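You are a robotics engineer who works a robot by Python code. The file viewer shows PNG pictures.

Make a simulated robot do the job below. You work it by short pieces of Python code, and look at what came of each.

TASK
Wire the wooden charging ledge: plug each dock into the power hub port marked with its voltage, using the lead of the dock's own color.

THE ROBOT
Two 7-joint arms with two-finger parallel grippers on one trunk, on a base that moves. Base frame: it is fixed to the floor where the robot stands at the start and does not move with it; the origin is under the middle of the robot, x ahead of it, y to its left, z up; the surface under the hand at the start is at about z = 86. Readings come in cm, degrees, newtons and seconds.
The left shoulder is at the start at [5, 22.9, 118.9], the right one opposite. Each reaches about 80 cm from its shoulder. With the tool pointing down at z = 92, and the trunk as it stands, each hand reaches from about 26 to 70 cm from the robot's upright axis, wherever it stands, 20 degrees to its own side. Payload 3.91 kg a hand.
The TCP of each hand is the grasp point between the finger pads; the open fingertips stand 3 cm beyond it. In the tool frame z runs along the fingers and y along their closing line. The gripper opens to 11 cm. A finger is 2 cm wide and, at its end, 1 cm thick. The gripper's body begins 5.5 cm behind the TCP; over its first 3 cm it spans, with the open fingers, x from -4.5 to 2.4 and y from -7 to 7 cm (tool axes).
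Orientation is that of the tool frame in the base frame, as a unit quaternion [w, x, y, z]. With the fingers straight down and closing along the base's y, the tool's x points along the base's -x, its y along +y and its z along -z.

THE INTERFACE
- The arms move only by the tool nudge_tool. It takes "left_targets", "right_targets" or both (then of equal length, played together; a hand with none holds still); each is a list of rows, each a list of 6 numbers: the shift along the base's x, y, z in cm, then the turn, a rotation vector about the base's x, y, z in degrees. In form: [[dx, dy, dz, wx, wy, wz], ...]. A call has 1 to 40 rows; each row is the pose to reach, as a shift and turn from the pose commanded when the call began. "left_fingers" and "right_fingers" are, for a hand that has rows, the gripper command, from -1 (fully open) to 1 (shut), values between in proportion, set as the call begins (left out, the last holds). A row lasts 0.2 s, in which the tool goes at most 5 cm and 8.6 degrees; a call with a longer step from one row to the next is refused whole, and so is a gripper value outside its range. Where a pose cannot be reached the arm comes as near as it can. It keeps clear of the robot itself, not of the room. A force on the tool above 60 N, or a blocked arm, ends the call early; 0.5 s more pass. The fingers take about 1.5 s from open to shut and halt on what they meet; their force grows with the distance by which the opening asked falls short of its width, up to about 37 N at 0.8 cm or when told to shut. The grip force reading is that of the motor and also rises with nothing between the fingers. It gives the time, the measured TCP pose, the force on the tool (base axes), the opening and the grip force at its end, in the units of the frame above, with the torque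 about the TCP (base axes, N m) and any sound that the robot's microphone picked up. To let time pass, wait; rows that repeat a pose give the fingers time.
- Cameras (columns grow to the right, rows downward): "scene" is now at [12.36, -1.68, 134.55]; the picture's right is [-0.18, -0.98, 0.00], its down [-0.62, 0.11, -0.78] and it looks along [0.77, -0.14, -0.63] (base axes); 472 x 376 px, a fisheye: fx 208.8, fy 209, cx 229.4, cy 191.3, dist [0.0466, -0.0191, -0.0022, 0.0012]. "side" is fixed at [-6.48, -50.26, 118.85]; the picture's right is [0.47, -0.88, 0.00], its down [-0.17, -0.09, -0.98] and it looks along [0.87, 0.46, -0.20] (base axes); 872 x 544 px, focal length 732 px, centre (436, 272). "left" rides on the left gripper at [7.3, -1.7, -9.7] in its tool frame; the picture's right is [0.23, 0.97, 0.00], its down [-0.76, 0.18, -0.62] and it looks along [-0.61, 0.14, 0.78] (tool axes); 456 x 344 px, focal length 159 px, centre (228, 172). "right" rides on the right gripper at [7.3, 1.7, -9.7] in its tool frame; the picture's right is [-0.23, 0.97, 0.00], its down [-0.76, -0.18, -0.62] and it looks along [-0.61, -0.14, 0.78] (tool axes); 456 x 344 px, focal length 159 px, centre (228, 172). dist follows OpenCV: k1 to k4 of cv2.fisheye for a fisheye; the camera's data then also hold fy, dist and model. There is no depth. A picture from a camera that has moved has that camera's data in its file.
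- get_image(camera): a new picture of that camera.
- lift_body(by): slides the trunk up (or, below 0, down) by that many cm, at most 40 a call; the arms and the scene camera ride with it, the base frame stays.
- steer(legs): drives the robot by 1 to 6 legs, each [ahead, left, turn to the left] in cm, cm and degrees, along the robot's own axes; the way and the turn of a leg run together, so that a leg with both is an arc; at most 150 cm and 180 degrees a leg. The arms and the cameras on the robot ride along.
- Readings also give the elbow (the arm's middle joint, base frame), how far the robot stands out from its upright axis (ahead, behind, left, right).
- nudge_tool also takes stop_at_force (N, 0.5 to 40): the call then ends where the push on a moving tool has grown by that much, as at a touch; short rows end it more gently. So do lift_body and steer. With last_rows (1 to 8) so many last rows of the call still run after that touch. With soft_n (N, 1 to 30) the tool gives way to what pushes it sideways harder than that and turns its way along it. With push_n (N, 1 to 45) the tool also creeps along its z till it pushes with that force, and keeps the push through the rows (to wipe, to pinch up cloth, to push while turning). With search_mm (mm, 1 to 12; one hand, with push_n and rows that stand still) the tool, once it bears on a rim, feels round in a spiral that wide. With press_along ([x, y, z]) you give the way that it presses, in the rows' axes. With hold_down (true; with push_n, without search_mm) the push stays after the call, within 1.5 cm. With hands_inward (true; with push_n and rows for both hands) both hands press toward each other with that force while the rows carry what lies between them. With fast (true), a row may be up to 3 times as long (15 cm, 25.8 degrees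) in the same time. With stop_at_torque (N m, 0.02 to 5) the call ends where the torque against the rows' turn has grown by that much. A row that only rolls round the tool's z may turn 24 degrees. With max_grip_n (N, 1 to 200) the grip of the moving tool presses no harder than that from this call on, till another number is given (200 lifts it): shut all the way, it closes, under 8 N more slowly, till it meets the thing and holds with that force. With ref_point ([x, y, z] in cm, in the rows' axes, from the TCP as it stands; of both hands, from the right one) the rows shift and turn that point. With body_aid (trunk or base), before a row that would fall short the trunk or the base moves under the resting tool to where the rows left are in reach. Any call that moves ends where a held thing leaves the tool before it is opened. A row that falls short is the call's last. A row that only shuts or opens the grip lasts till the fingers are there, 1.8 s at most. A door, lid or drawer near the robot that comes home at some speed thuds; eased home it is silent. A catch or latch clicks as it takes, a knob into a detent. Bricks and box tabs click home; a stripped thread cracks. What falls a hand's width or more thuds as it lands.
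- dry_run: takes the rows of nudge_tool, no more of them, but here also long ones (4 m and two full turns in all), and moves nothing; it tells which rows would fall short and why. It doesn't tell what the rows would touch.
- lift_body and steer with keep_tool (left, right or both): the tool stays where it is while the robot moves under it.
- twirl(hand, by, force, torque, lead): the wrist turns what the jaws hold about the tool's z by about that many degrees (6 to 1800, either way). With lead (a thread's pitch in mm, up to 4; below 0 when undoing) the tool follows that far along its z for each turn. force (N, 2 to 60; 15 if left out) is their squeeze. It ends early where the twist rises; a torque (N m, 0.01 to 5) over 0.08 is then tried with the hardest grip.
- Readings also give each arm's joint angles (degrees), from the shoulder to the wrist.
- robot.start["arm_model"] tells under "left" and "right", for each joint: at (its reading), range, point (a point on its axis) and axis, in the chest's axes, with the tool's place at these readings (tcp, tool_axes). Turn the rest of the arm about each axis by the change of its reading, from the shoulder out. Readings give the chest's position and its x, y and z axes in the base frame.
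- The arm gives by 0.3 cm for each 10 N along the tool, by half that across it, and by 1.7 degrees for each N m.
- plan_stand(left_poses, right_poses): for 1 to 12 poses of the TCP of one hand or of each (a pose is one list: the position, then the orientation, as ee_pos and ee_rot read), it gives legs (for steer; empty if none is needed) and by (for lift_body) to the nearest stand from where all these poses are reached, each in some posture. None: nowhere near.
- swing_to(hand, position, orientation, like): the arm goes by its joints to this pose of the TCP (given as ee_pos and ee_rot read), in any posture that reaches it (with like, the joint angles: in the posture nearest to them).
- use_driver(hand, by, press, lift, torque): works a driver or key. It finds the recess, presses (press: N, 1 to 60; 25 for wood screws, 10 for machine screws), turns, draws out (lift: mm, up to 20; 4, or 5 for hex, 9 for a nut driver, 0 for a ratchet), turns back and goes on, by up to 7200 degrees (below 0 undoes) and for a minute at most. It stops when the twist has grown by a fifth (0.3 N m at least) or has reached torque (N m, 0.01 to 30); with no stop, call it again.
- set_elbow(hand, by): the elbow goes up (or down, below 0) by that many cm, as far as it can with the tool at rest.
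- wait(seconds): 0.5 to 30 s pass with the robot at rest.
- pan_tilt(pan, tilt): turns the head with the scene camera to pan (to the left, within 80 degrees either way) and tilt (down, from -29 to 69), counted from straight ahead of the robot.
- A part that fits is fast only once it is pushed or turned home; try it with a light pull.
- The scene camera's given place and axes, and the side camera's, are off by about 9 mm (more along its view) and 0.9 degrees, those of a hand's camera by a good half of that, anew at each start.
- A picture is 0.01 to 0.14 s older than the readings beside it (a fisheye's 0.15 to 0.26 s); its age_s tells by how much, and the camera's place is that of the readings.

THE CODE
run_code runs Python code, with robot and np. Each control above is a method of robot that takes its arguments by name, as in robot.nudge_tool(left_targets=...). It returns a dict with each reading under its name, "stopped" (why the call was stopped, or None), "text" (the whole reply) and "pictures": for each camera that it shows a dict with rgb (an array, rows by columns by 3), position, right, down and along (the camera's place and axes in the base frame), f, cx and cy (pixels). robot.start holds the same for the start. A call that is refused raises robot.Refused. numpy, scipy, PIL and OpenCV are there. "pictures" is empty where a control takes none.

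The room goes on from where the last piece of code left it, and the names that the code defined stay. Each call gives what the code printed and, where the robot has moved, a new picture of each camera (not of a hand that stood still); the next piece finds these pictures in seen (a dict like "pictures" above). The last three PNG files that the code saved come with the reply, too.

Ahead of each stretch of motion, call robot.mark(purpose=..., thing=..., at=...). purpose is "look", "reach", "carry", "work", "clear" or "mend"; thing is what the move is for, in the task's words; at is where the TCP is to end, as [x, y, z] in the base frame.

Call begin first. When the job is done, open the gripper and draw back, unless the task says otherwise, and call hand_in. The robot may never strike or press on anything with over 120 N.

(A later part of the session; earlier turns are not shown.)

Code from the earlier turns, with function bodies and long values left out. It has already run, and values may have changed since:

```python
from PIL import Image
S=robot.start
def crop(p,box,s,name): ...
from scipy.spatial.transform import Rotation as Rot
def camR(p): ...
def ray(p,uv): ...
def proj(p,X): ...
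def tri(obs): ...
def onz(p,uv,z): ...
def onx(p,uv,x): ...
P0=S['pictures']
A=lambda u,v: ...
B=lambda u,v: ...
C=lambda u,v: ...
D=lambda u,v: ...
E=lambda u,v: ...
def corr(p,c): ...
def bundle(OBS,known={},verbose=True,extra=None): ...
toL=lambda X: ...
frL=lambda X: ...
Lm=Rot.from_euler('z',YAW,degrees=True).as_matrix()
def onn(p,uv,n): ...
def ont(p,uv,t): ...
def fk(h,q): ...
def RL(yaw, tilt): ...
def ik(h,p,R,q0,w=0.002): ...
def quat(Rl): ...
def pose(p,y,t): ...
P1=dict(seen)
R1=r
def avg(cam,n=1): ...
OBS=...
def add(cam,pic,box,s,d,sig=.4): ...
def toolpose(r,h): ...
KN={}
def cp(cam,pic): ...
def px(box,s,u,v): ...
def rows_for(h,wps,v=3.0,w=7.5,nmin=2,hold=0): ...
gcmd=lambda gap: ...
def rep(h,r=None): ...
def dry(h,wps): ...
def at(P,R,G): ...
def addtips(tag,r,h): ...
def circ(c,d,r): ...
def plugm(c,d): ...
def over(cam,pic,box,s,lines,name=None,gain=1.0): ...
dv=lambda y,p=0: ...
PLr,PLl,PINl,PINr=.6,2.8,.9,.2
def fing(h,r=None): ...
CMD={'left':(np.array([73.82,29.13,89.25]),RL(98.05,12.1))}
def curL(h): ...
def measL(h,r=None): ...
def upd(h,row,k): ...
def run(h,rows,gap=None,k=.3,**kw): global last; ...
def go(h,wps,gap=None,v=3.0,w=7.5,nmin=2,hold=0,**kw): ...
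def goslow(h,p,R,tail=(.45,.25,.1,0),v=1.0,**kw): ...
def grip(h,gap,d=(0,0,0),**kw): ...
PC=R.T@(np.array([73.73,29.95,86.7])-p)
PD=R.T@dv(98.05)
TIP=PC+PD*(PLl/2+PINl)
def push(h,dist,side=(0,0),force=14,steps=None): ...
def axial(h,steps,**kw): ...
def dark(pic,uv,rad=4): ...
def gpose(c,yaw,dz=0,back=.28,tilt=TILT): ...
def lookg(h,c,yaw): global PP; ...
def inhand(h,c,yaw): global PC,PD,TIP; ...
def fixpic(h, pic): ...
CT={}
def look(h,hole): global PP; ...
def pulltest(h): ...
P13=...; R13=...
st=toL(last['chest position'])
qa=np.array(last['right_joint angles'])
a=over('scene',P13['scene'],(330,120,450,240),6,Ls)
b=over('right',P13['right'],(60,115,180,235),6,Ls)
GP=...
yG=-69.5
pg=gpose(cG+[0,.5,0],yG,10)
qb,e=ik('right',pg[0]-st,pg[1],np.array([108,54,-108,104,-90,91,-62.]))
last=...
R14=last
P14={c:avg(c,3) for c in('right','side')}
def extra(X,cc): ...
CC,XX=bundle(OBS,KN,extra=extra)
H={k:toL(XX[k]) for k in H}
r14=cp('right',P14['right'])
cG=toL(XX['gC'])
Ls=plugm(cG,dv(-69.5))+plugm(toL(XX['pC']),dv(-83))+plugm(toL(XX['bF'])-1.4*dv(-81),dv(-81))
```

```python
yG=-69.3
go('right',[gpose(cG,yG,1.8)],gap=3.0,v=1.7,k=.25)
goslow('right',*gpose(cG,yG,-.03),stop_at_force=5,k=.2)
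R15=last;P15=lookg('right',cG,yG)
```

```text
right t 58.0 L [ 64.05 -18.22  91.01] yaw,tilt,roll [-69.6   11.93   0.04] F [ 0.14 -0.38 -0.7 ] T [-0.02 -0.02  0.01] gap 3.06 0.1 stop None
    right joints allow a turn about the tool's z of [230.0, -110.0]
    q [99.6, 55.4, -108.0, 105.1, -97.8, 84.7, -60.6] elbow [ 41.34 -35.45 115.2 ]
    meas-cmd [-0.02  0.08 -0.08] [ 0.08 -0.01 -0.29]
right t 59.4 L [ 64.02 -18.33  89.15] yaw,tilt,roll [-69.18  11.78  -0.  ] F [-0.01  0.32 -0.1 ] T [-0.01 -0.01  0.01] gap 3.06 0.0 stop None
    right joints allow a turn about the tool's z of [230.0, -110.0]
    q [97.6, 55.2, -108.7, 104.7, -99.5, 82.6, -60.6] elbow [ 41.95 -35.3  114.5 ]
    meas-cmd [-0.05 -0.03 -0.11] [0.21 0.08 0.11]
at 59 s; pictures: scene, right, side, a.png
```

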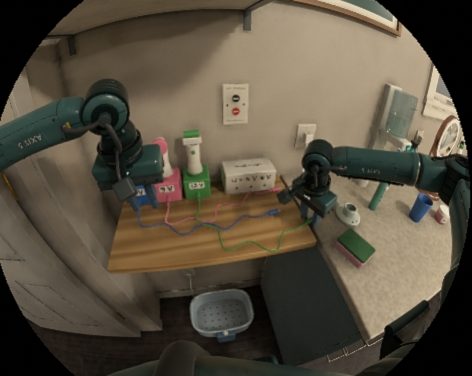

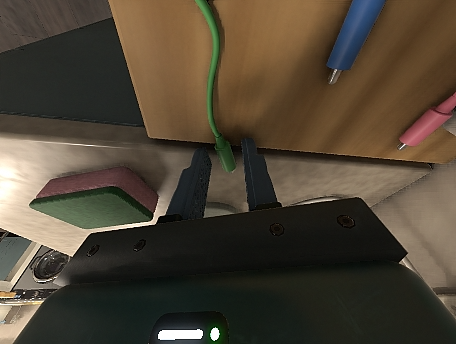

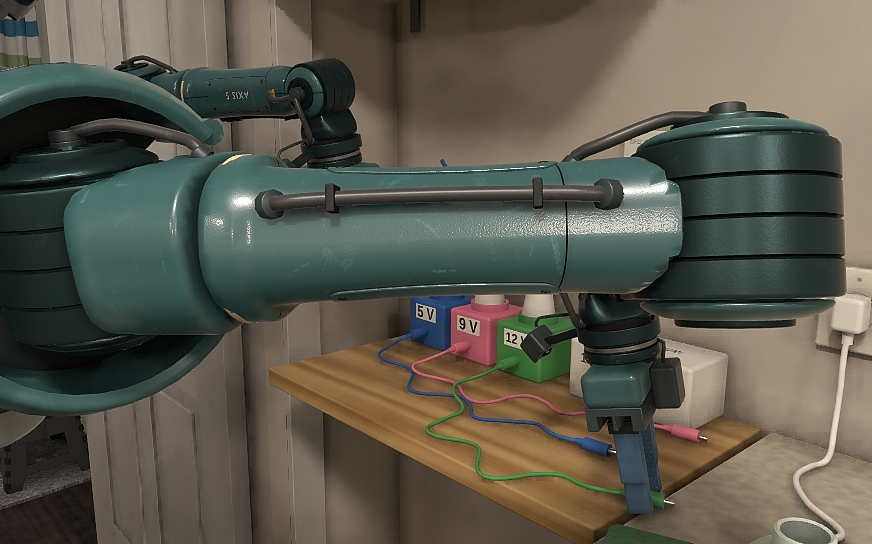

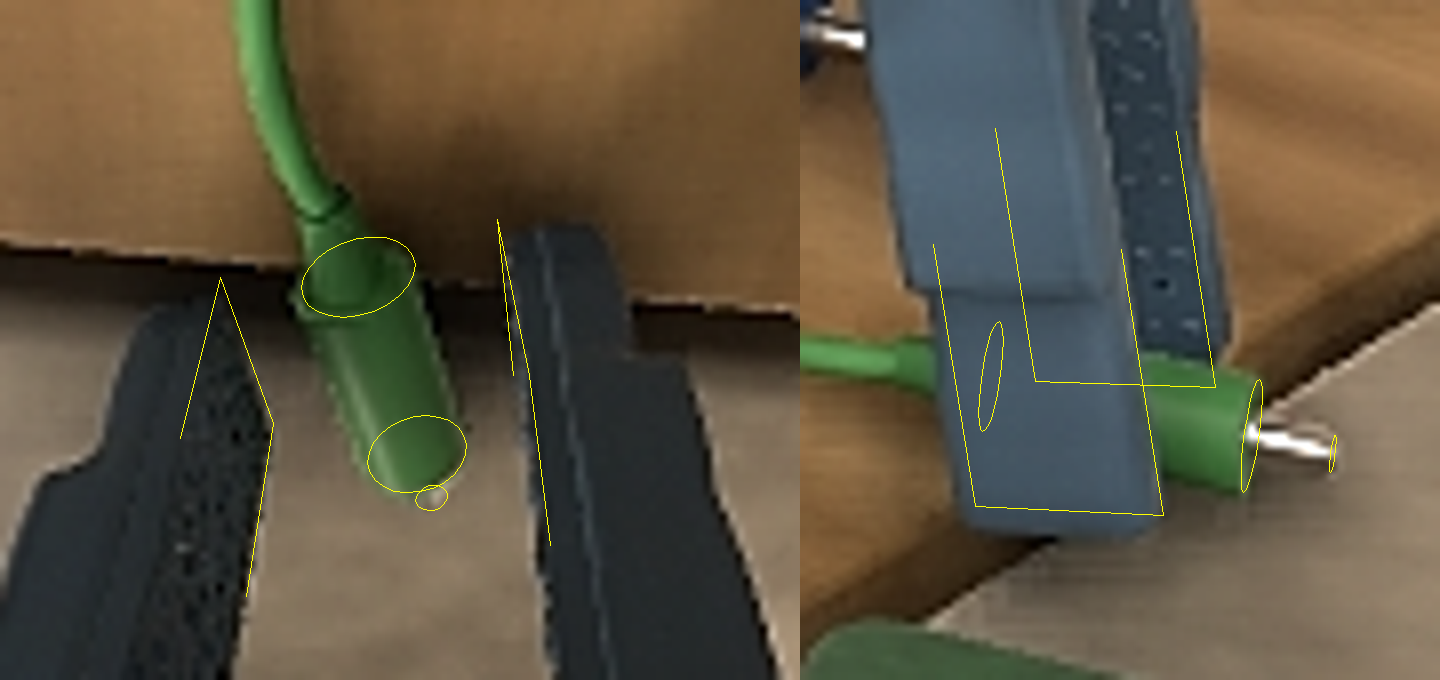

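```python
grip('right',0,k=.1)
assert 1.0<last['right_finger_gap']<1.35
a=[];b=[]
for r,P in[(S,P0),(R1,P1),(R13,P13),(R14,P14),(R15,P15)]:
    p0,R0=toolpose(r,'right');a.append(R0.T@(P['right']['position']-p0));b.append(R0.T@camR(P['right']))
print(np.array(a));CT['right']=(np.array([7.28,1.72,-9.68]),Rot.from_matrix(b).mean().as_matrix())
P16={c:avg(c,2) for c in('right','side')}
tl=inhand('right',cG,yG)
Ri=RL(0,tl)
wp=[at([65,-18,89.2],RL(-64,tl),PC),at([70,-8.5,90.3],RL(-33,tl),PC),at([74.5,-2.2,89.1],RL(-6,tl),PC),at(H['h12']-[.6,0,0],Ri,TIP)]
robot.mark(purpose='carry',thing='green lead to the 12 V port',at=list(frL(wp[-1][0])))
go('right',wp,w=7,v=2.3,k=.25)
R17=last;P17=look('right','h12')
```

```text
right t 60.0 L [ 64.03 -18.33  89.15] yaw,tilt,roll [-69.18  11.78  -0.  ] F [ 0.09 -0.82  0.  ] T [-0.02 -0.04  0.03] gap 1.13 36.9 stop None
    left_mean force [0.16, -0.16, -0.45]
    right_mean force [-0.05, -0.05, 0.22]
    right joints allow a turn about the tool's z of [230.0, -110.0]
    q [97.6, 55.2, -108.6, 104.7, -99.5, 82.6, -60.6] elbow [ 41.95 -35.3  114.5 ]
    meas-cmd [-0.03 -0.02 -0.08] [0.17 0.07 0.09]
[[ 7.33  1.79 -9.65]
 [ 7.46  1.73 -9.63]
 [ 7.36  1.77 -9.71]
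 [ 7.49  1.78 -9.55]
 [ 7.28  1.72 -9.65]]
[-0.29  0.    2.62] [-0.98  0.    0.21] [-2.49  0.    3.08]
right t 62.9 L [76.69 -1.33 90.9 ] yaw,tilt,roll [ 0.2  11.76  0.07] F [-0.88 -0.21 -0.4 ] T [0.   0.   0.03] gap 1.13 37.5 stop None
    right joints allow a turn about the tool's z of [300.0, -40.0]
    q [93.5, 25.1, -101.8, 74.3, -93.2, 73.2, -129.8] elbow [ 51.71 -22.36 114.13]
    meas-cmd [0.1  0.19 0.  ] [0.07 0.18 0.21]
side box 541 354
at 63 s; pictures: scene, right, side, a.png
```

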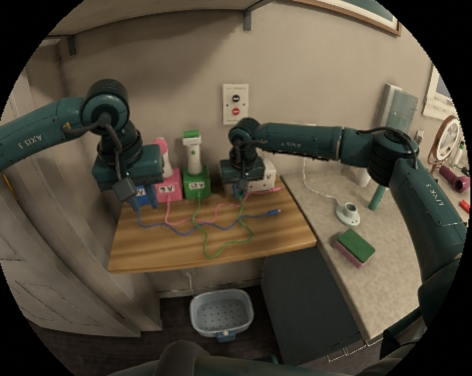

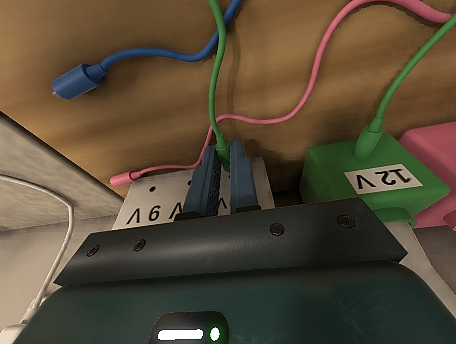

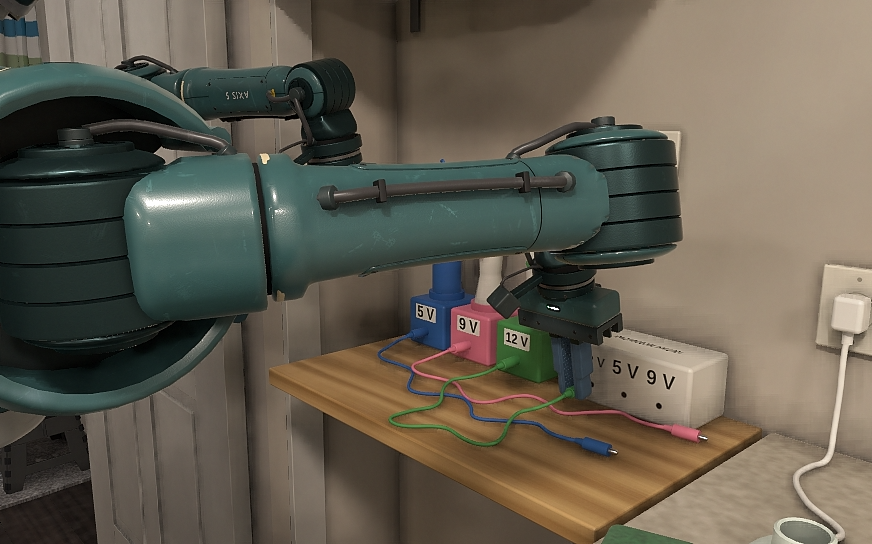

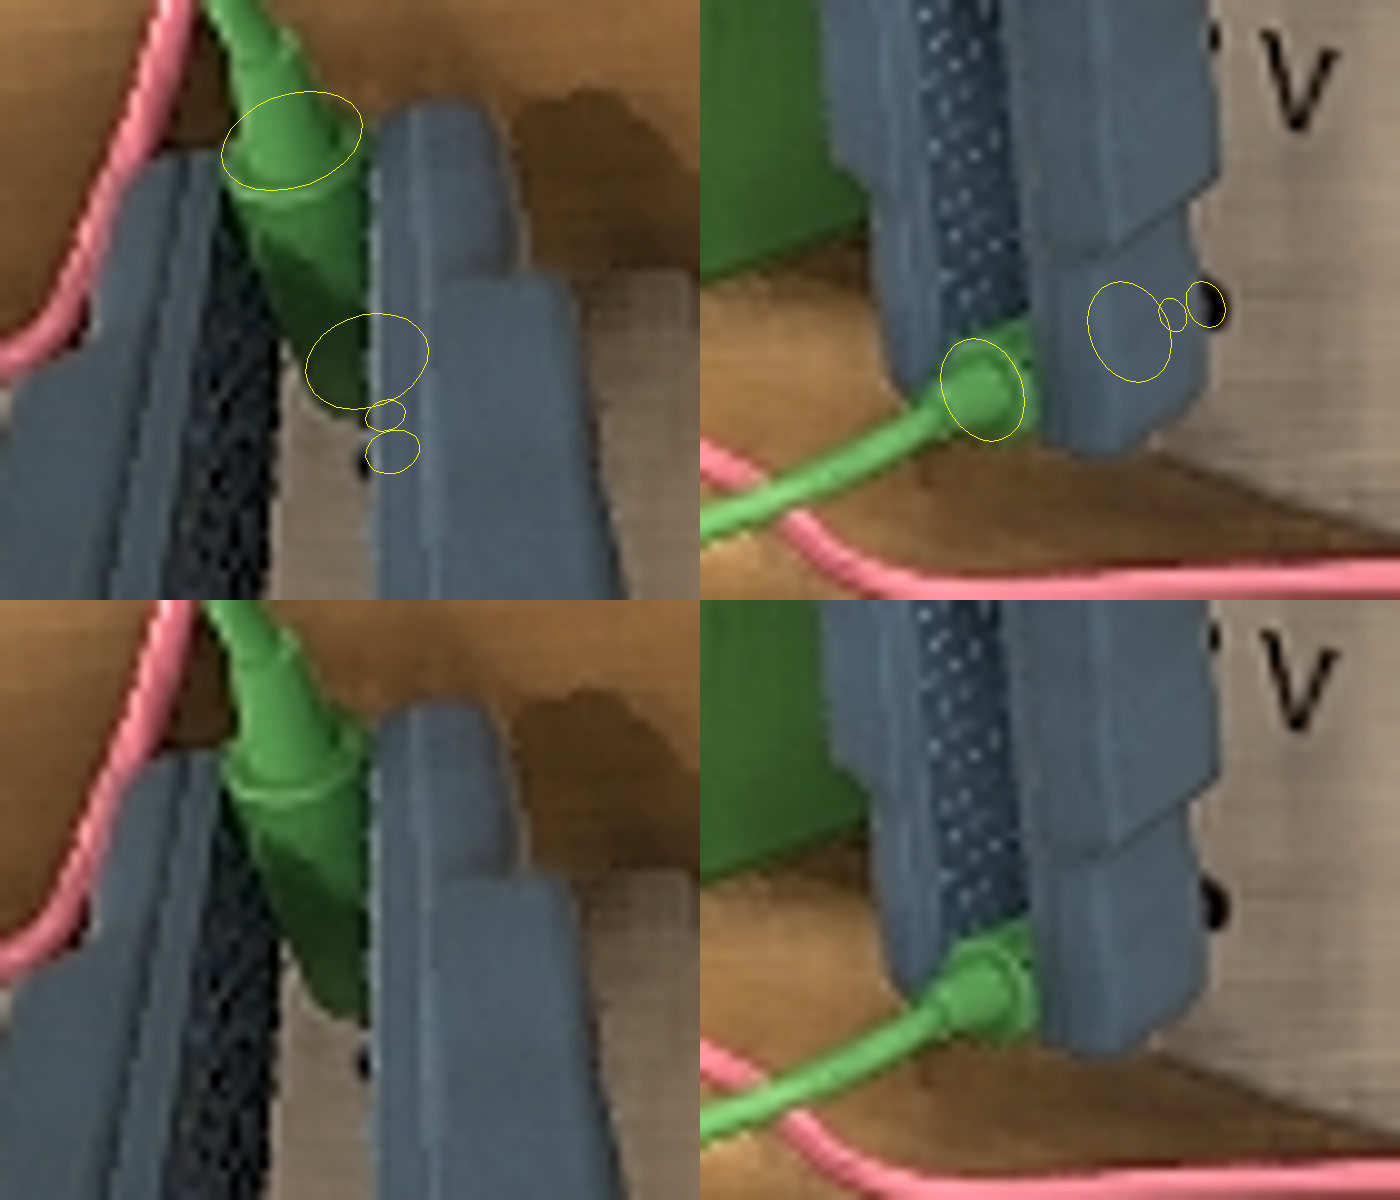

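```python
e=proj(cp('right',P17['fix']),XX['h9']);print(e,dark(P17['right'],e,6))
robot.mark(purpose='work',thing='green lead into the 12 V port',at=list(frL(CMD['right'][0]+[1.5,0,0])))
push('right',1.95,(-.07,0),force=20)
p,R=measL('right');print('front face',p+R@(PC+PD*PLl/2),H['h12'])
def pulltest(h):
    F=-toL(last[h+'_wrist_force'])[0];d=F*.046+.11;n0=measL(h)[0][0]
    axial(h,[-d*.6,-d*.92,-d*.99,-d]);F=toL(last[h+'_wrist_force'])[0]
    return F>1.5 and n0-measL(h)[0][0]<.25
if 'snap' in str(last.get('heard')): print(pulltest('right'))
```

```text
[152.07 188.51] [152.52 189.16]
right t 65.3 L [78.17 -1.54 91.03] yaw,tilt,roll [ 0.22 11.21 -0.14] F [-13.47  -0.12   3.3 ] T [-0.01  0.25 -0.07] gap 1.13 36.8 stop None
    right joints allow a turn about the tool's z of [300.0, -30.0]
    heard snap
    q [92.8, 22.6, -101.2, 68.2, -91.9, 73.8, -133.6] elbow [ 52.34 -20.89 113.68]
    meas-cmd [-0.4   0.    0.13] [-0.16  0.68  0.14]
, tilt: [-10.1, 38.8]
heard: snap
front face [80.36 -1.54 88.5 ] [80.26 -1.52 88.39]
right t 66.2 L [78.12 -1.55 90.99] yaw,tilt,roll [ 0.19 12.09  0.13] F [ 4.49  2.27 -1.8 ] T [ 0.07 -0.09  0.04] gap 1.13 37.5 stop None
    right joints allow a turn about the tool's z of [300.0, -40.0]
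    q [93.0, 23.6, -101.3, 70.2, -92.8, 73.0, -132.4] elbow [ 51.74 -21.33 113.6 ]
    meas-cmd [ 0.29 -0.01  0.09] [ 0.11 -0.2   0.16]
, tilt: [-10.1, 38.8]
front face [80.35 -1.54 88.49]
True
at 66 s; pictures: scene, right, side
```

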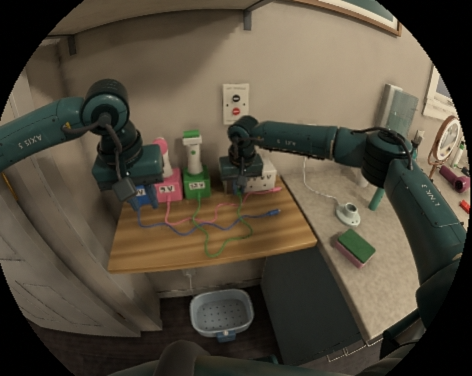

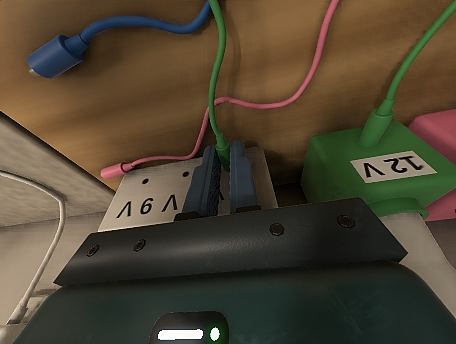

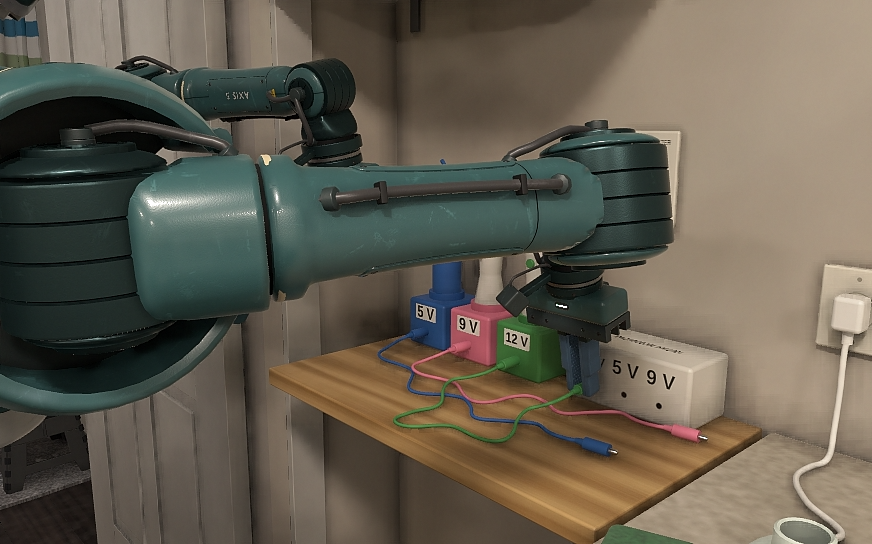

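```python
yB=-80.7;cB=toL(XX['bF'])-1.38*dv(yB);cB[2]=86.72
p,R=CMD['right']
robot.mark(purpose='clear',thing='green lead, hub end',at=list(frL(p)))
grip('right',2.9,k=.1)
robot.mark(purpose='reach',thing='blue lead, hub end',at=list(frL(gpose(cB,yB)[0])))
go('right',[(p+[-1.0,0,2.5],R),(np.array([72.8,-5.8,94]),RL(-42,12)),gpose(cB,yB,2.0)],w=7,k=.2)
goslow('right',*gpose(cB,yB,-.03),stop_at_force=5,k=.2)
P18=lookg('right',cB,yB)
```

```text
right t 67.2 L [77.97 -1.66 91.08] yaw,tilt,roll [ 0.19 12.21  0.15] F [ 0.32 -0.31  0.2 ] T [-0.02  0.   -0.01] gap 2.95 0.0 stop None
    left_mean force [0.13, 0.07, 0.18]
    right_mean force [0.38, 0.29, 0.15]
    right joints allow a turn about the tool's z of [300.0, -40.0]
    q [93.0, 23.7, -101.3, 70.3, -92.8, 73.0, -132.5] elbow [ 51.74 -21.33 113.6 ]
    meas-cmd [ 0.14 -0.12  0.18] [ 0.13 -0.31  0.17]
right t 71.1 L [69.33 -9.31 91.3 ] yaw,tilt,roll [-80.71  11.96   0.23] F [ 0.4  -0.81 -0.3 ] T [ 0.03 -0.02  0.01] gap 2.95 0.2 stop None
    right joints allow a turn about the tool's z of [220.0, -120.0]
    q [97.3, 35.6, -105.5, 89.0, -92.7, 87.0, -46.4] elbow [ 48.99 -27.21 115.48]
    meas-cmd [-0.08 -0.12  0.02] [ 0.08 -0.21  0.04]
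right t 72.6 L [69.41 -9.12 89.33] yaw,tilt,roll [-80.55  11.87   0.28] F [-0.23 -0.83 -0.3 ] T [-0.03 -0.   -0.03] gap 2.95 0.0 stop None
    right joints allow a turn about the tool's z of [220.0, -120.0]
    q [95.2, 35.1, -106.2, 88.4, -94.2, 85.1, -46.1] elbow [ 49.39 -26.94 114.7 ]
    meas-cmd [-0.01  0.07  0.08] [ 0.17 -0.25  0.21]
at 73 s; pictures: scene, right, side, a.png
```

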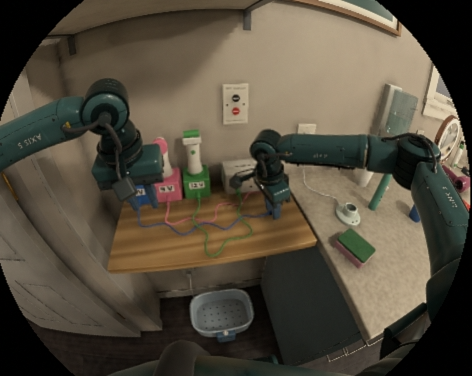

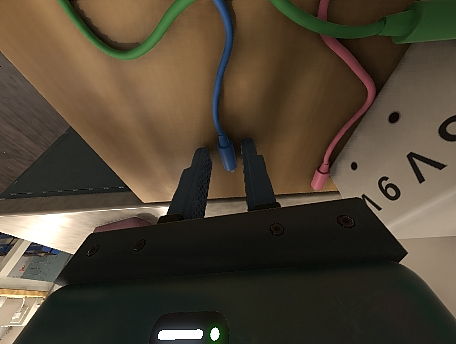

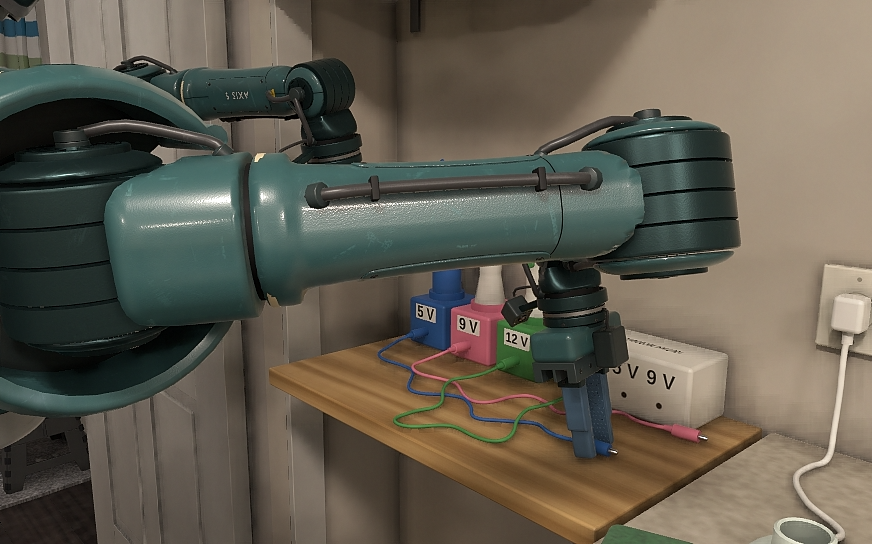

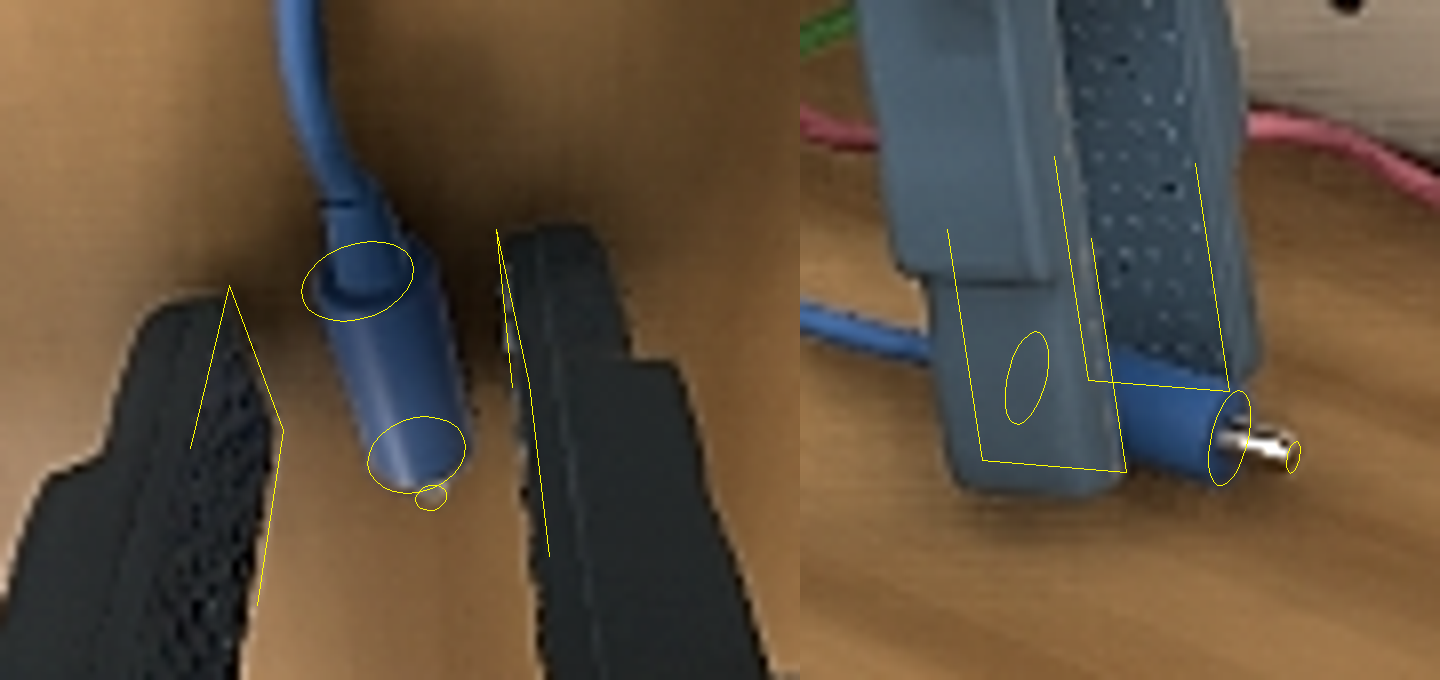

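```python
grip('right',0,(.08,0,-.03),k=.1)
assert 1.0<last['right_finger_gap']<1.35
tl=inhand('right',cB,yB)
Ri=RL(0,tl)
wp=[at([70.2,-9.3,88.6],RL(-70,tl),PC),at([74.2,-6.6,88.8],RL(-18,tl),PC),at(H['h5']-[.6,0,0],Ri,TIP)]
robot.mark(purpose='carry',thing='blue lead to the 5 V port',at=list(frL(wp[-1][0])))
go('right',wp,w=7,v=2.3,k=.2)
R19=last;P19=look('right','h5')
e=proj(cp('right',P19['fix']),XX['h9']);print(e,dark(P19['right'],e,5))
```

```text
right t 73.3 L [69.53 -9.27 89.31] yaw,tilt,roll [-80.55  11.87   0.28] F [ 0.5  -0.78 -0.5 ] T [-0.02 -0.04 -0.01] gap 1.15 37.4 stop None
    right joints allow a turn about the tool's z of [220.0, -120.0]
    q [95.2, 35.0, -106.2, 88.1, -94.2, 85.0, -46.2] elbow [ 49.07 -27.25 114.5 ]
    meas-cmd [ 0.04 -0.09  0.07] [ 0.14 -0.2   0.17]
[-0.27  0.    2.64] [-0.98  0.    0.21] [-2.48  0.    3.11]
right t 76.6 L [76.41 -6.   90.83] yaw,tilt,roll [-0.12 11.95 -0.33] F [-0.6  -0.11 -0.4 ] T [-0.03  0.04 -0.02] gap 1.15 36.8 stop None
    right joints allow a turn about the tool's z of [300.0, -30.0]
    q [94.1, 31.4, -102.8, 77.3, -93.2, 72.2, -132.9] elbow [ 50.07 -25.37 114.38]
    meas-cmd [-0.16  0.01 -0.09] [-0.32  0.01 -0.19]
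side box 573 364
[191.05 182.07] [190.31 183.  ]
at 77 s; pictures: scene, right, side, a.png
```

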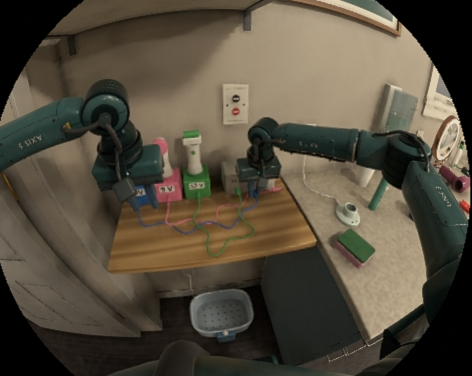

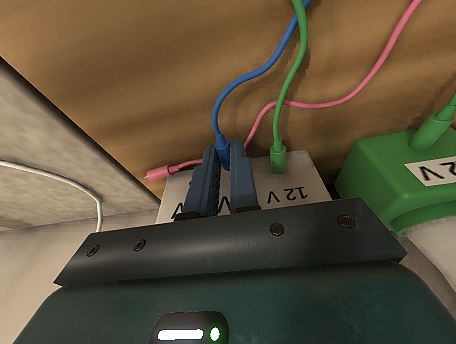

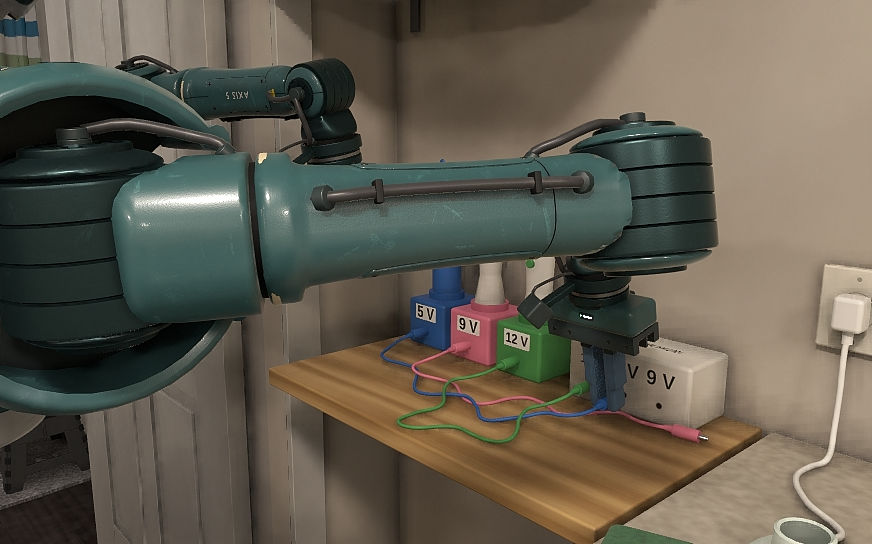

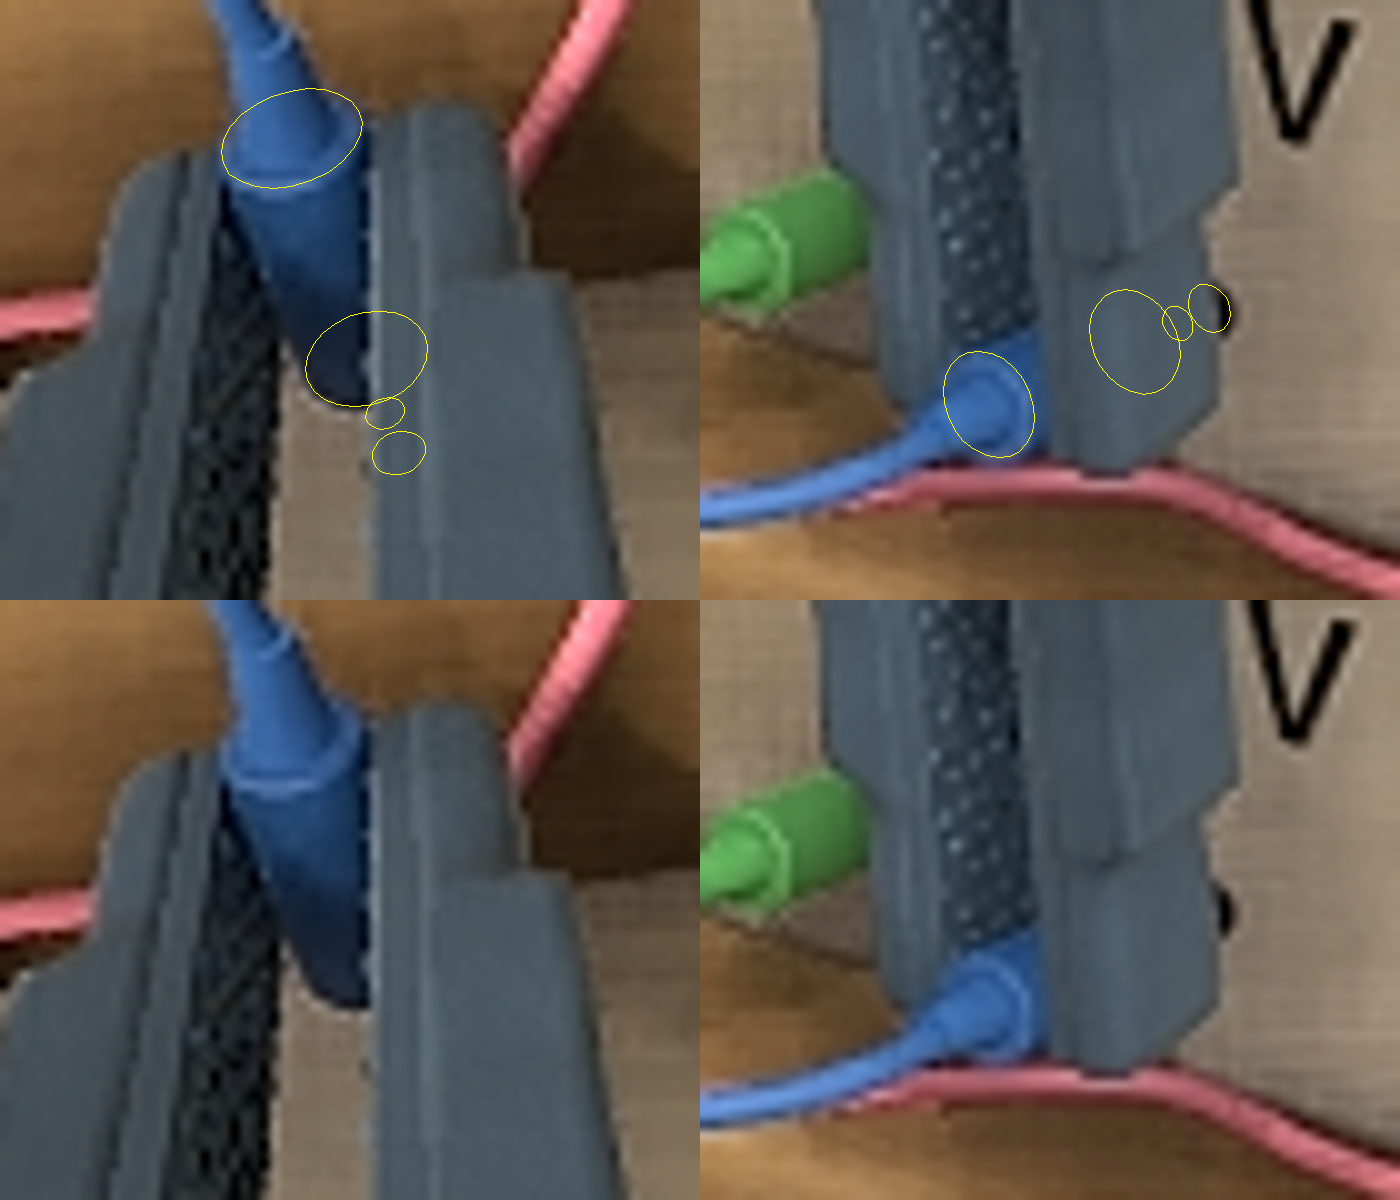

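```python
robot.mark(purpose='work',thing='blue lead into the 5 V port',at=list(frL(CMD['right'][0]+[1.55,0,0])))
push('right',2.02,(0,.05),force=20)
p,R=measL('right');print('front face',p+R@(PC+PD*PLl/2),H['h5'])
if 'snap' in str(last.get('heard')): print(pulltest('right'))
P20={c:avg(c,3) for c in('right','side')}
cP=toL(XX['pC'])
hubL=[[np.array([80.16,-14.02,86.1]),np.array([80.16,-14.02,93.1]),np.array([88.1,-14.1,93.1]),np.array([88.1,-14.1,86.1]),np.array([80.16,-14.02,86.1]),np.array([80.28,1.98,86.1]),np.array([80.28,1.98,93.1]),np.array([80.16,-14.02,93.1])]]
Ls=plugm(cP,dv(-82))+hubL
over('side',P20['side'],(640,335,740,455),9,Ls,'a.png');over('right',P18['right'],(290,110,456,250),7,Ls,'b.png');over('right',P14['right'],(320,0,456,130),8,Ls,'c.png')
```

```text
right t 79.3 L [78.29 -5.99 91.01] yaw,tilt,roll [-0.34 11.39 -0.41] F [-11.98  -0.42   2.4 ] T [-0.01  0.2  -0.01] gap 1.15 37.4 stop None
    right joints allow a turn about the tool's z of [310.0, -30.0]
    heard snap
    q [93.4, 28.3, -102.1, 70.4, -91.6, 73.1, -136.9] elbow [ 50.96 -23.98 114.28]
    meas-cmd [-0.27  0.01  0.06] [-0.33  0.57 -0.39]
, tilt: [-10.1, 38.8]
heard: snap
front face [80.48 -6.03 88.46] [80.24 -6.01 88.39]
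right t 80.2 L [78.03 -5.95 90.97] yaw,tilt,roll [-0.14 12.27 -0.15] F [ 5.61  0.66 -1.4 ] T [ 0.02 -0.07  0.05] gap 1.15 37.0 stop None
    right joints allow a turn about the tool's z of [310.0, -30.0]
    q [93.6, 29.3, -102.2, 72.4, -92.6, 72.1, -135.7] elbow [ 50.64 -24.29 113.93]
    meas-cmd [0.13 0.06 0.02] [-0.09 -0.31 -0.13]
, tilt: [-10.1, 38.8]
front face [80.26 -5.96 88.46]
False
at 80 s; pictures: scene, right, side, a.png, b.png, c.png
```

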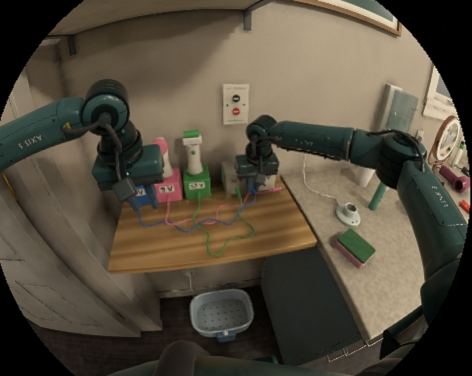

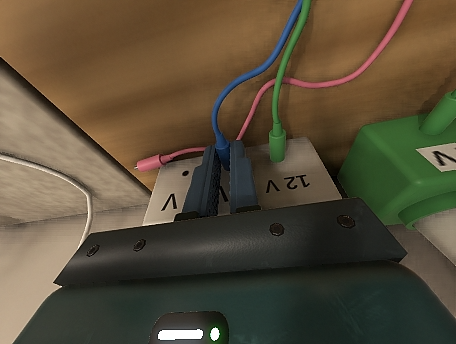

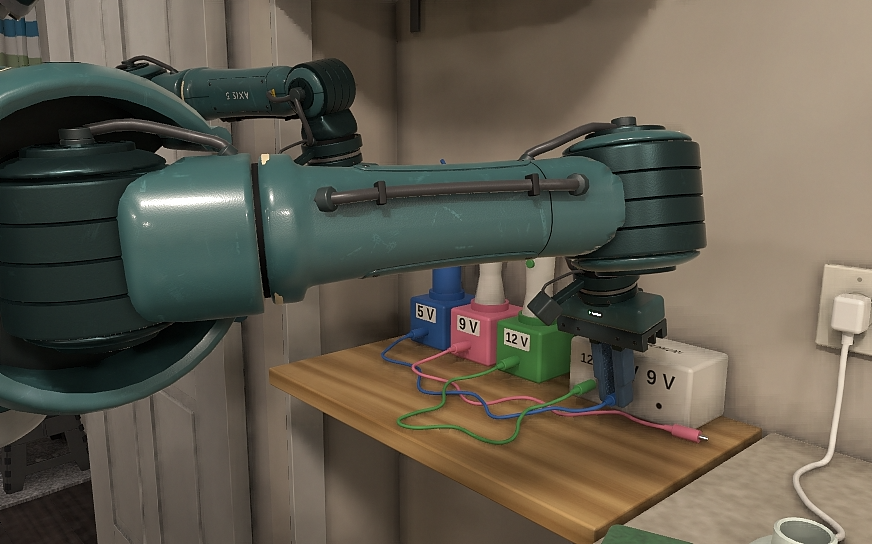

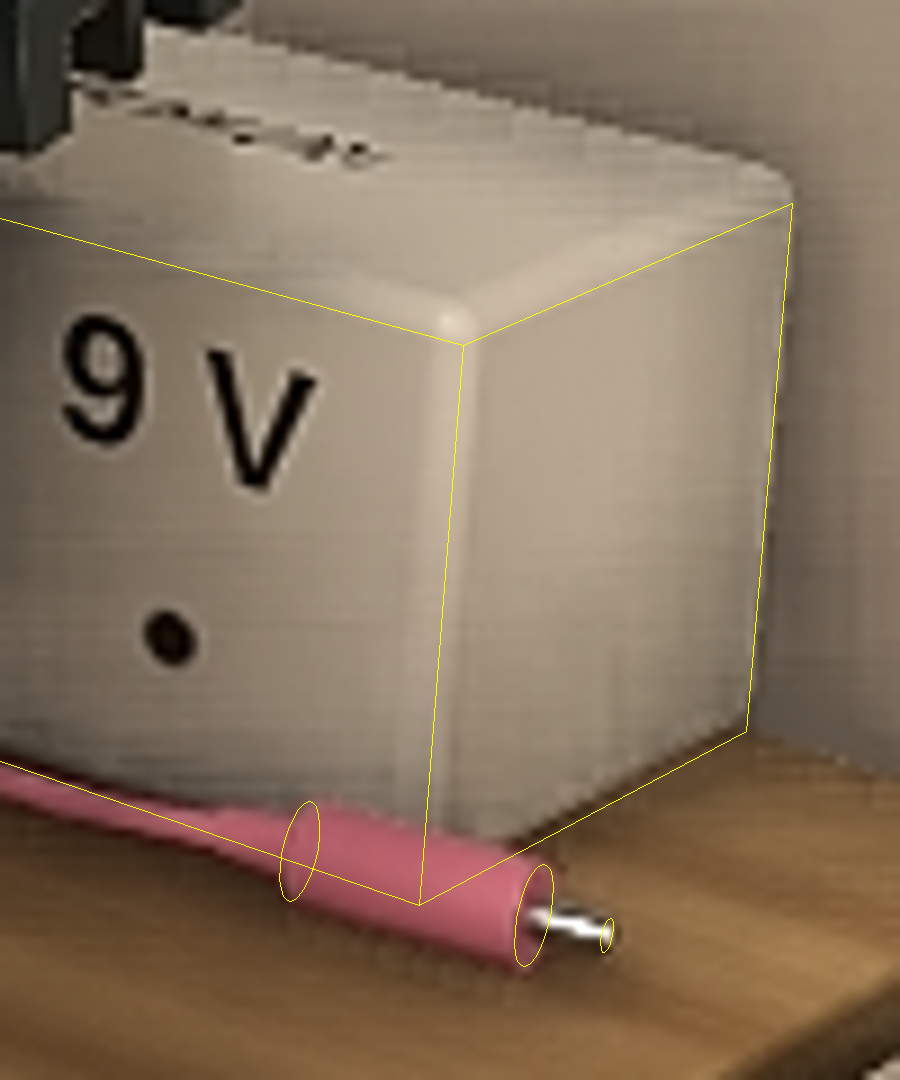

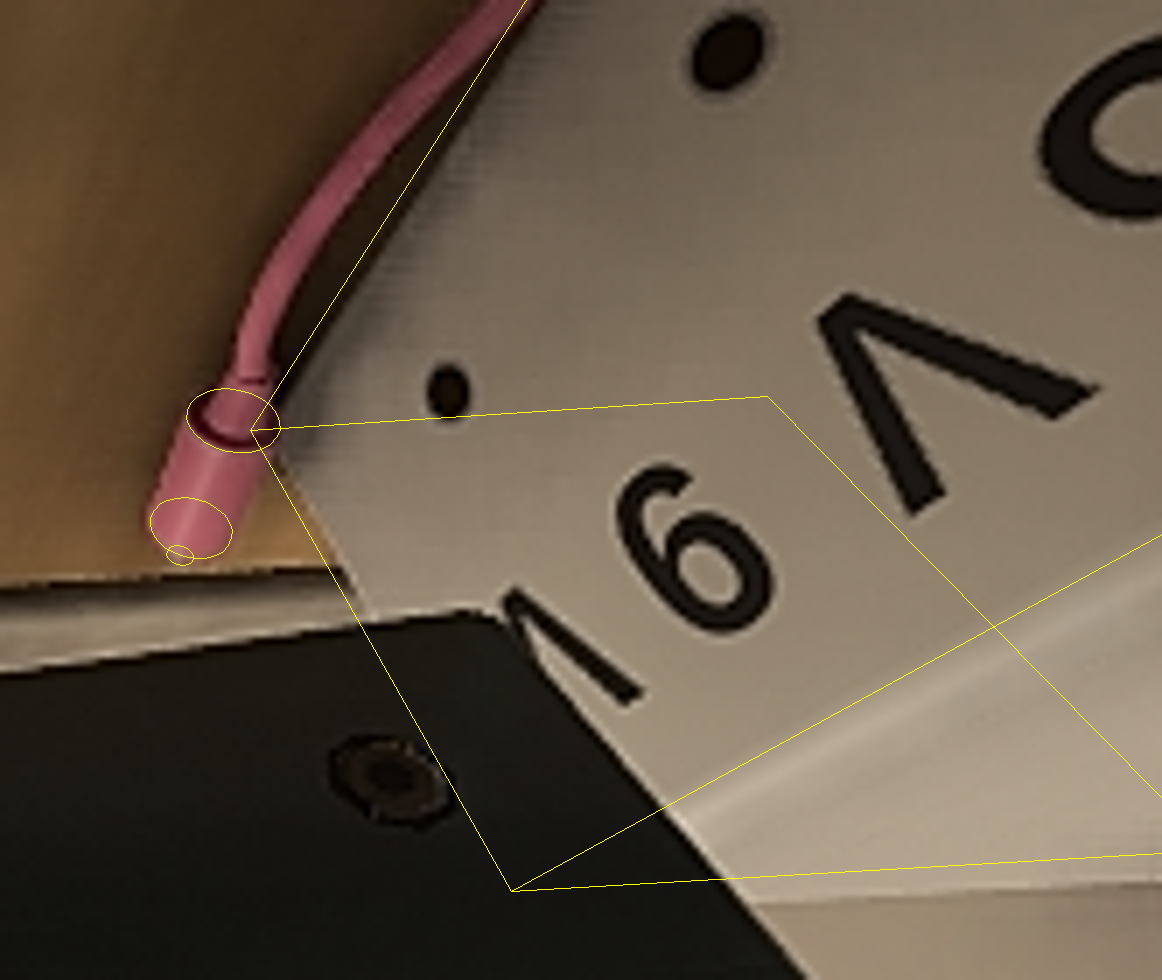

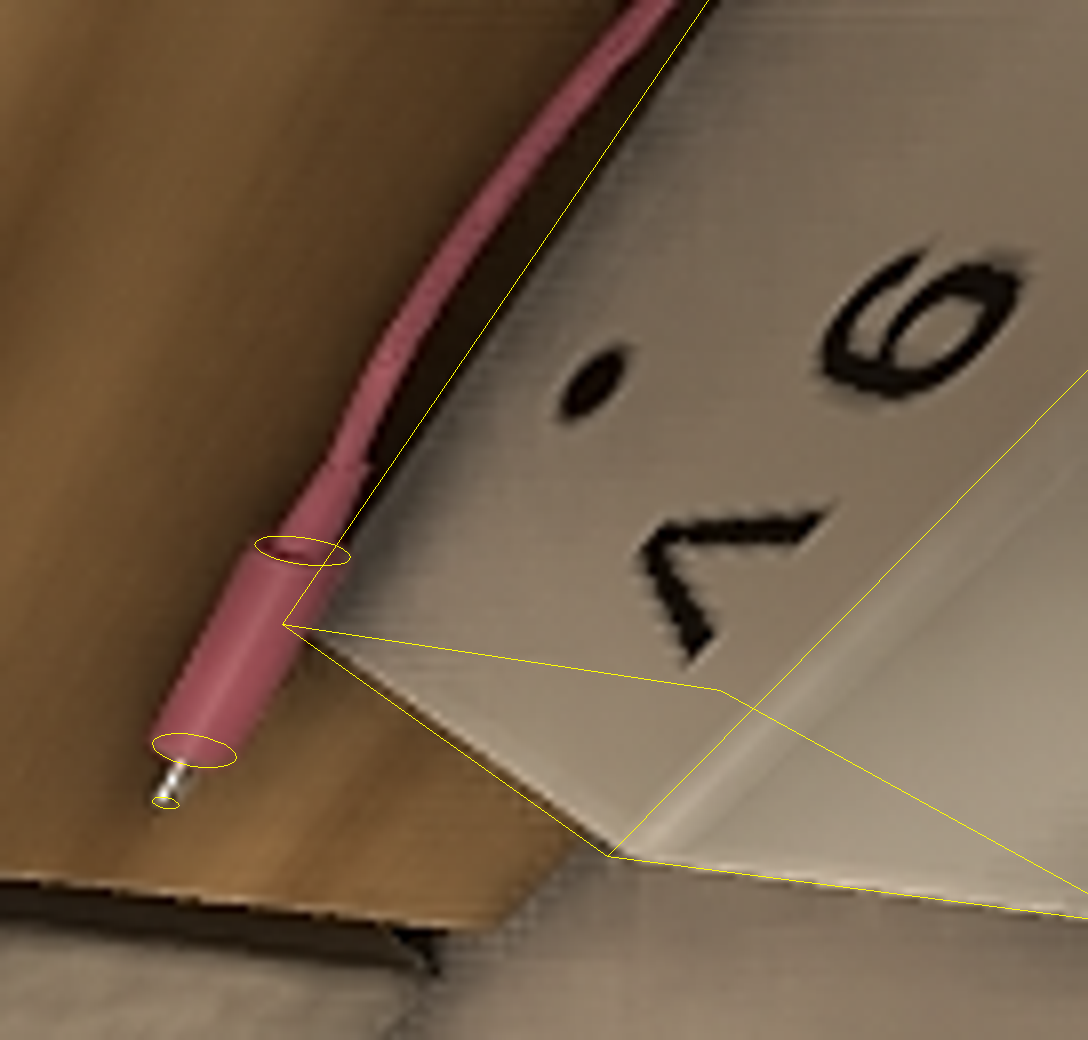

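```python
s_=cp('side',P20['side'])
print('outlet plug',onn(s_,(835,313),85.5),'plate',onn(s_,(818,310),87.8),'cable',onz(s_,(797,480),85)@Lm,onn(s_,(830,455),85))
Rv=RL(-90,0);pv=np.array([79.35,-15.45,89.2])
p,R=CMD['right']
wpP=[(p+[-1.3,0,2.6],R),(np.array([75.6,-11.5,94.3]),RL(-48,6)),(np.array([76.8,-15.8,93.4]),RL(-84,1)),(pv+[0,-.1,2.2],Rv)]
dry('right',wpP+[(pv,Rv)])
rows=rows_for('right',wpP,w=7)
FP=np.array([[x,s*y,z] for x in(-1.1,1.1) for s in(1,-1) for y,z in((1.45,3),(2.55,3),(3.1,.3),(1.45,.3),(3.1,-4),(1.45,-4))])
for r_ in rows:
    q=p+toL(r_[:3]);RR=Rot.from_rotvec(np.radians(toL(r_[3:]))).as_matrix()@R
    X=q+FP@RR.T;d=np.linalg.norm(np.clip(np.c_[80.16-X[:,0],-14-X[:,1],X[:,2]-93.4],0,None),axis=1).min()
    Y=q+GP@RR.T
    print(q,round(d,2),round(Y[:8,0].max(),1),round(X[:,2].min(),1))
```

```text
outlet plug [ 85.5  -25.42 100.98] plate [ 87.8  -23.06 100.42] cable [ 81.   -25.26  85.  ] [ 85.   -26.64  86.82]
every row is in reach
[77.23 -5.97 92.4 ] 1.23 80.5 89.2
[76.6  -6.01 93.55] 1.86 79.9 90.4
[76.23 -6.22 93.71] 2.21 79.6 90.5
[75.89 -6.59 93.86] 2.45 79.6 90.7
[75.63 -7.13 93.99] 2.56 79.9 90.8
[75.45 -7.83 94.1 ] 2.54 80.5 90.9
[75.36 -8.64 94.19] 2.41 81.2 91.0
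[75.36 -9.53 94.25] 2.22 82.0 91.1
[ 75.43 -10.42  94.29] 2.01 82.7 91.2
[ 75.55 -11.24  94.3 ] 1.76 83.3 91.2
[ 75.7  -11.97  94.29] 1.49 83.7 91.2
[ 75.89 -12.75  94.24] 1.21 84.0 91.2
[ 76.1  -13.54  94.14] 0.93 84.2 91.1
[ 76.31 -14.27  93.99] 0.73 84.3 90.9
[ 76.51 -14.92  93.8 ] 0.9 84.3 90.8
[ 76.68 -15.46  93.58] 0.59 84.3 90.6
[ 76.88 -15.86  93.32] 0.56 84.3 90.3
[ 78.07 -15.77  92.39] 0.55 85.2 89.4
[ 79.35 -15.55  91.4 ] 0.45 86.4 88.4
at 80 s; pictures: scene, side
```

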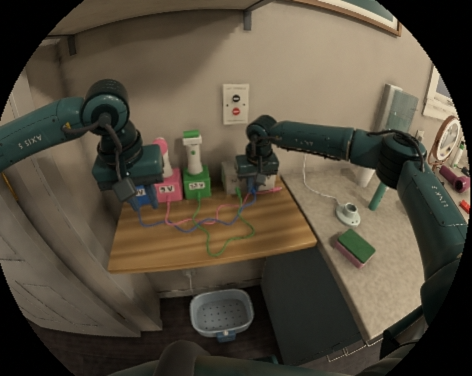

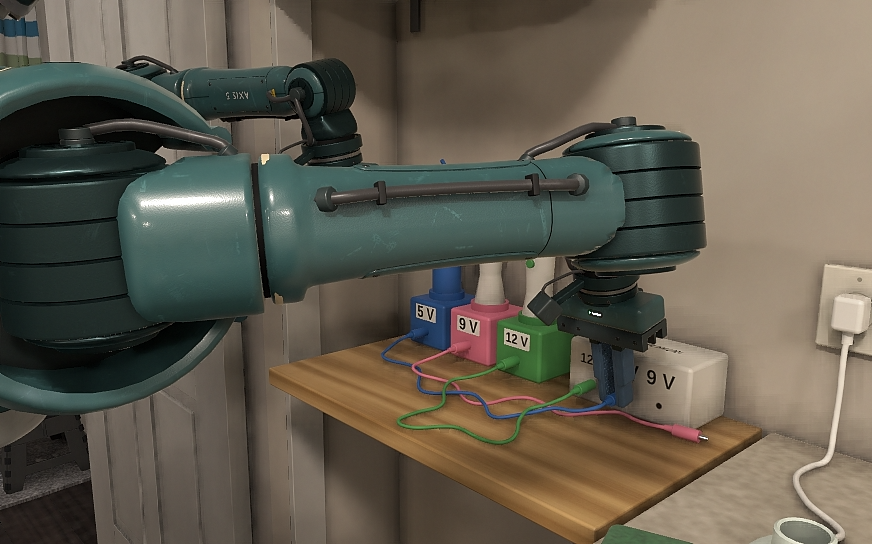

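```python
p,R=CMD['right']
robot.mark(purpose='clear',thing='blue lead, hub end',at=list(frL(p)))
grip('right',2.7,k=.1)
robot.mark(purpose='reach',thing='pink lead, hub end',at=list(frL(pv)))
wpP=[(p+[-1.3,0,2.6],R),(np.array([75.1,-12,94.2]),RL(-48,6)),(np.array([76.3,-16.1,93.2]),RL(-84,.5)),(pv+[0,-.3,2.0],Rv)]
go('right',wpP,w=7,v=2,k=.2)
goslow('right',pv,Rv,stop_at_force=5,k=.2)
P21=lookg('right',cP,-82)
crop(P21['side'],(560,350,680,440),9,'b.png')
```

```text
right t 81.2 L [78.03 -5.96 90.95] yaw,tilt,roll [-0.14 12.38 -0.13] F [ 0.32 -0.31 -0.2 ] T [-0.01  0.04 -0.01] gap 2.76 0.0 stop None
    left_mean force [0.42, -0.14, 0.06]
    right_mean force [0.39, 0.2, 0.11]
    right joints allow a turn about the tool's z of [310.0, -30.0]
    q [93.5, 29.4, -102.2, 72.5, -92.7, 72.1, -135.6] elbow [ 50.64 -24.29 113.93]
    meas-cmd [0.13 0.04 0.  ] [-0.07 -0.42 -0.13]
right t 85.9 L [ 79.25 -15.69  91.2 ] yaw,tilt,roll [-89.79   0.07   0.09] F [0.73 0.05 0.6 ] T [-0.    0.03  0.02] gap 2.76 0.1 stop None
    right joints allow a turn about the tool's z of [240.0, -100.0]
    q [92.3, 29.2, -101.7, 50.6, -81.8, 83.2, -69.6] elbow [ 50.78 -24.19 113.58]
    meas-cmd [-0.1   0.06 -0.  ] [-0.07 -0.09  0.21]
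right t 87.3 L [ 79.34 -15.52  89.3 ] yaw,tilt,roll [-89.79   0.23   0.12] F [ 0.09  0.03 -0.3 ] T [0.01 0.   0.01] gap 2.76 0.3 stop None
    right joints allow a turn about the tool's z of [240.0, -100.0]
    q [90.4, 28.7, -101.9, 50.1, -82.4, 81.2, -69.5] elbow [ 50.82 -23.76 112.56]
    meas-cmd [-0.01 -0.07  0.1 ] [-0.23 -0.12  0.21]
at 87 s; pictures: scene, right, side, a.png, b.png
```

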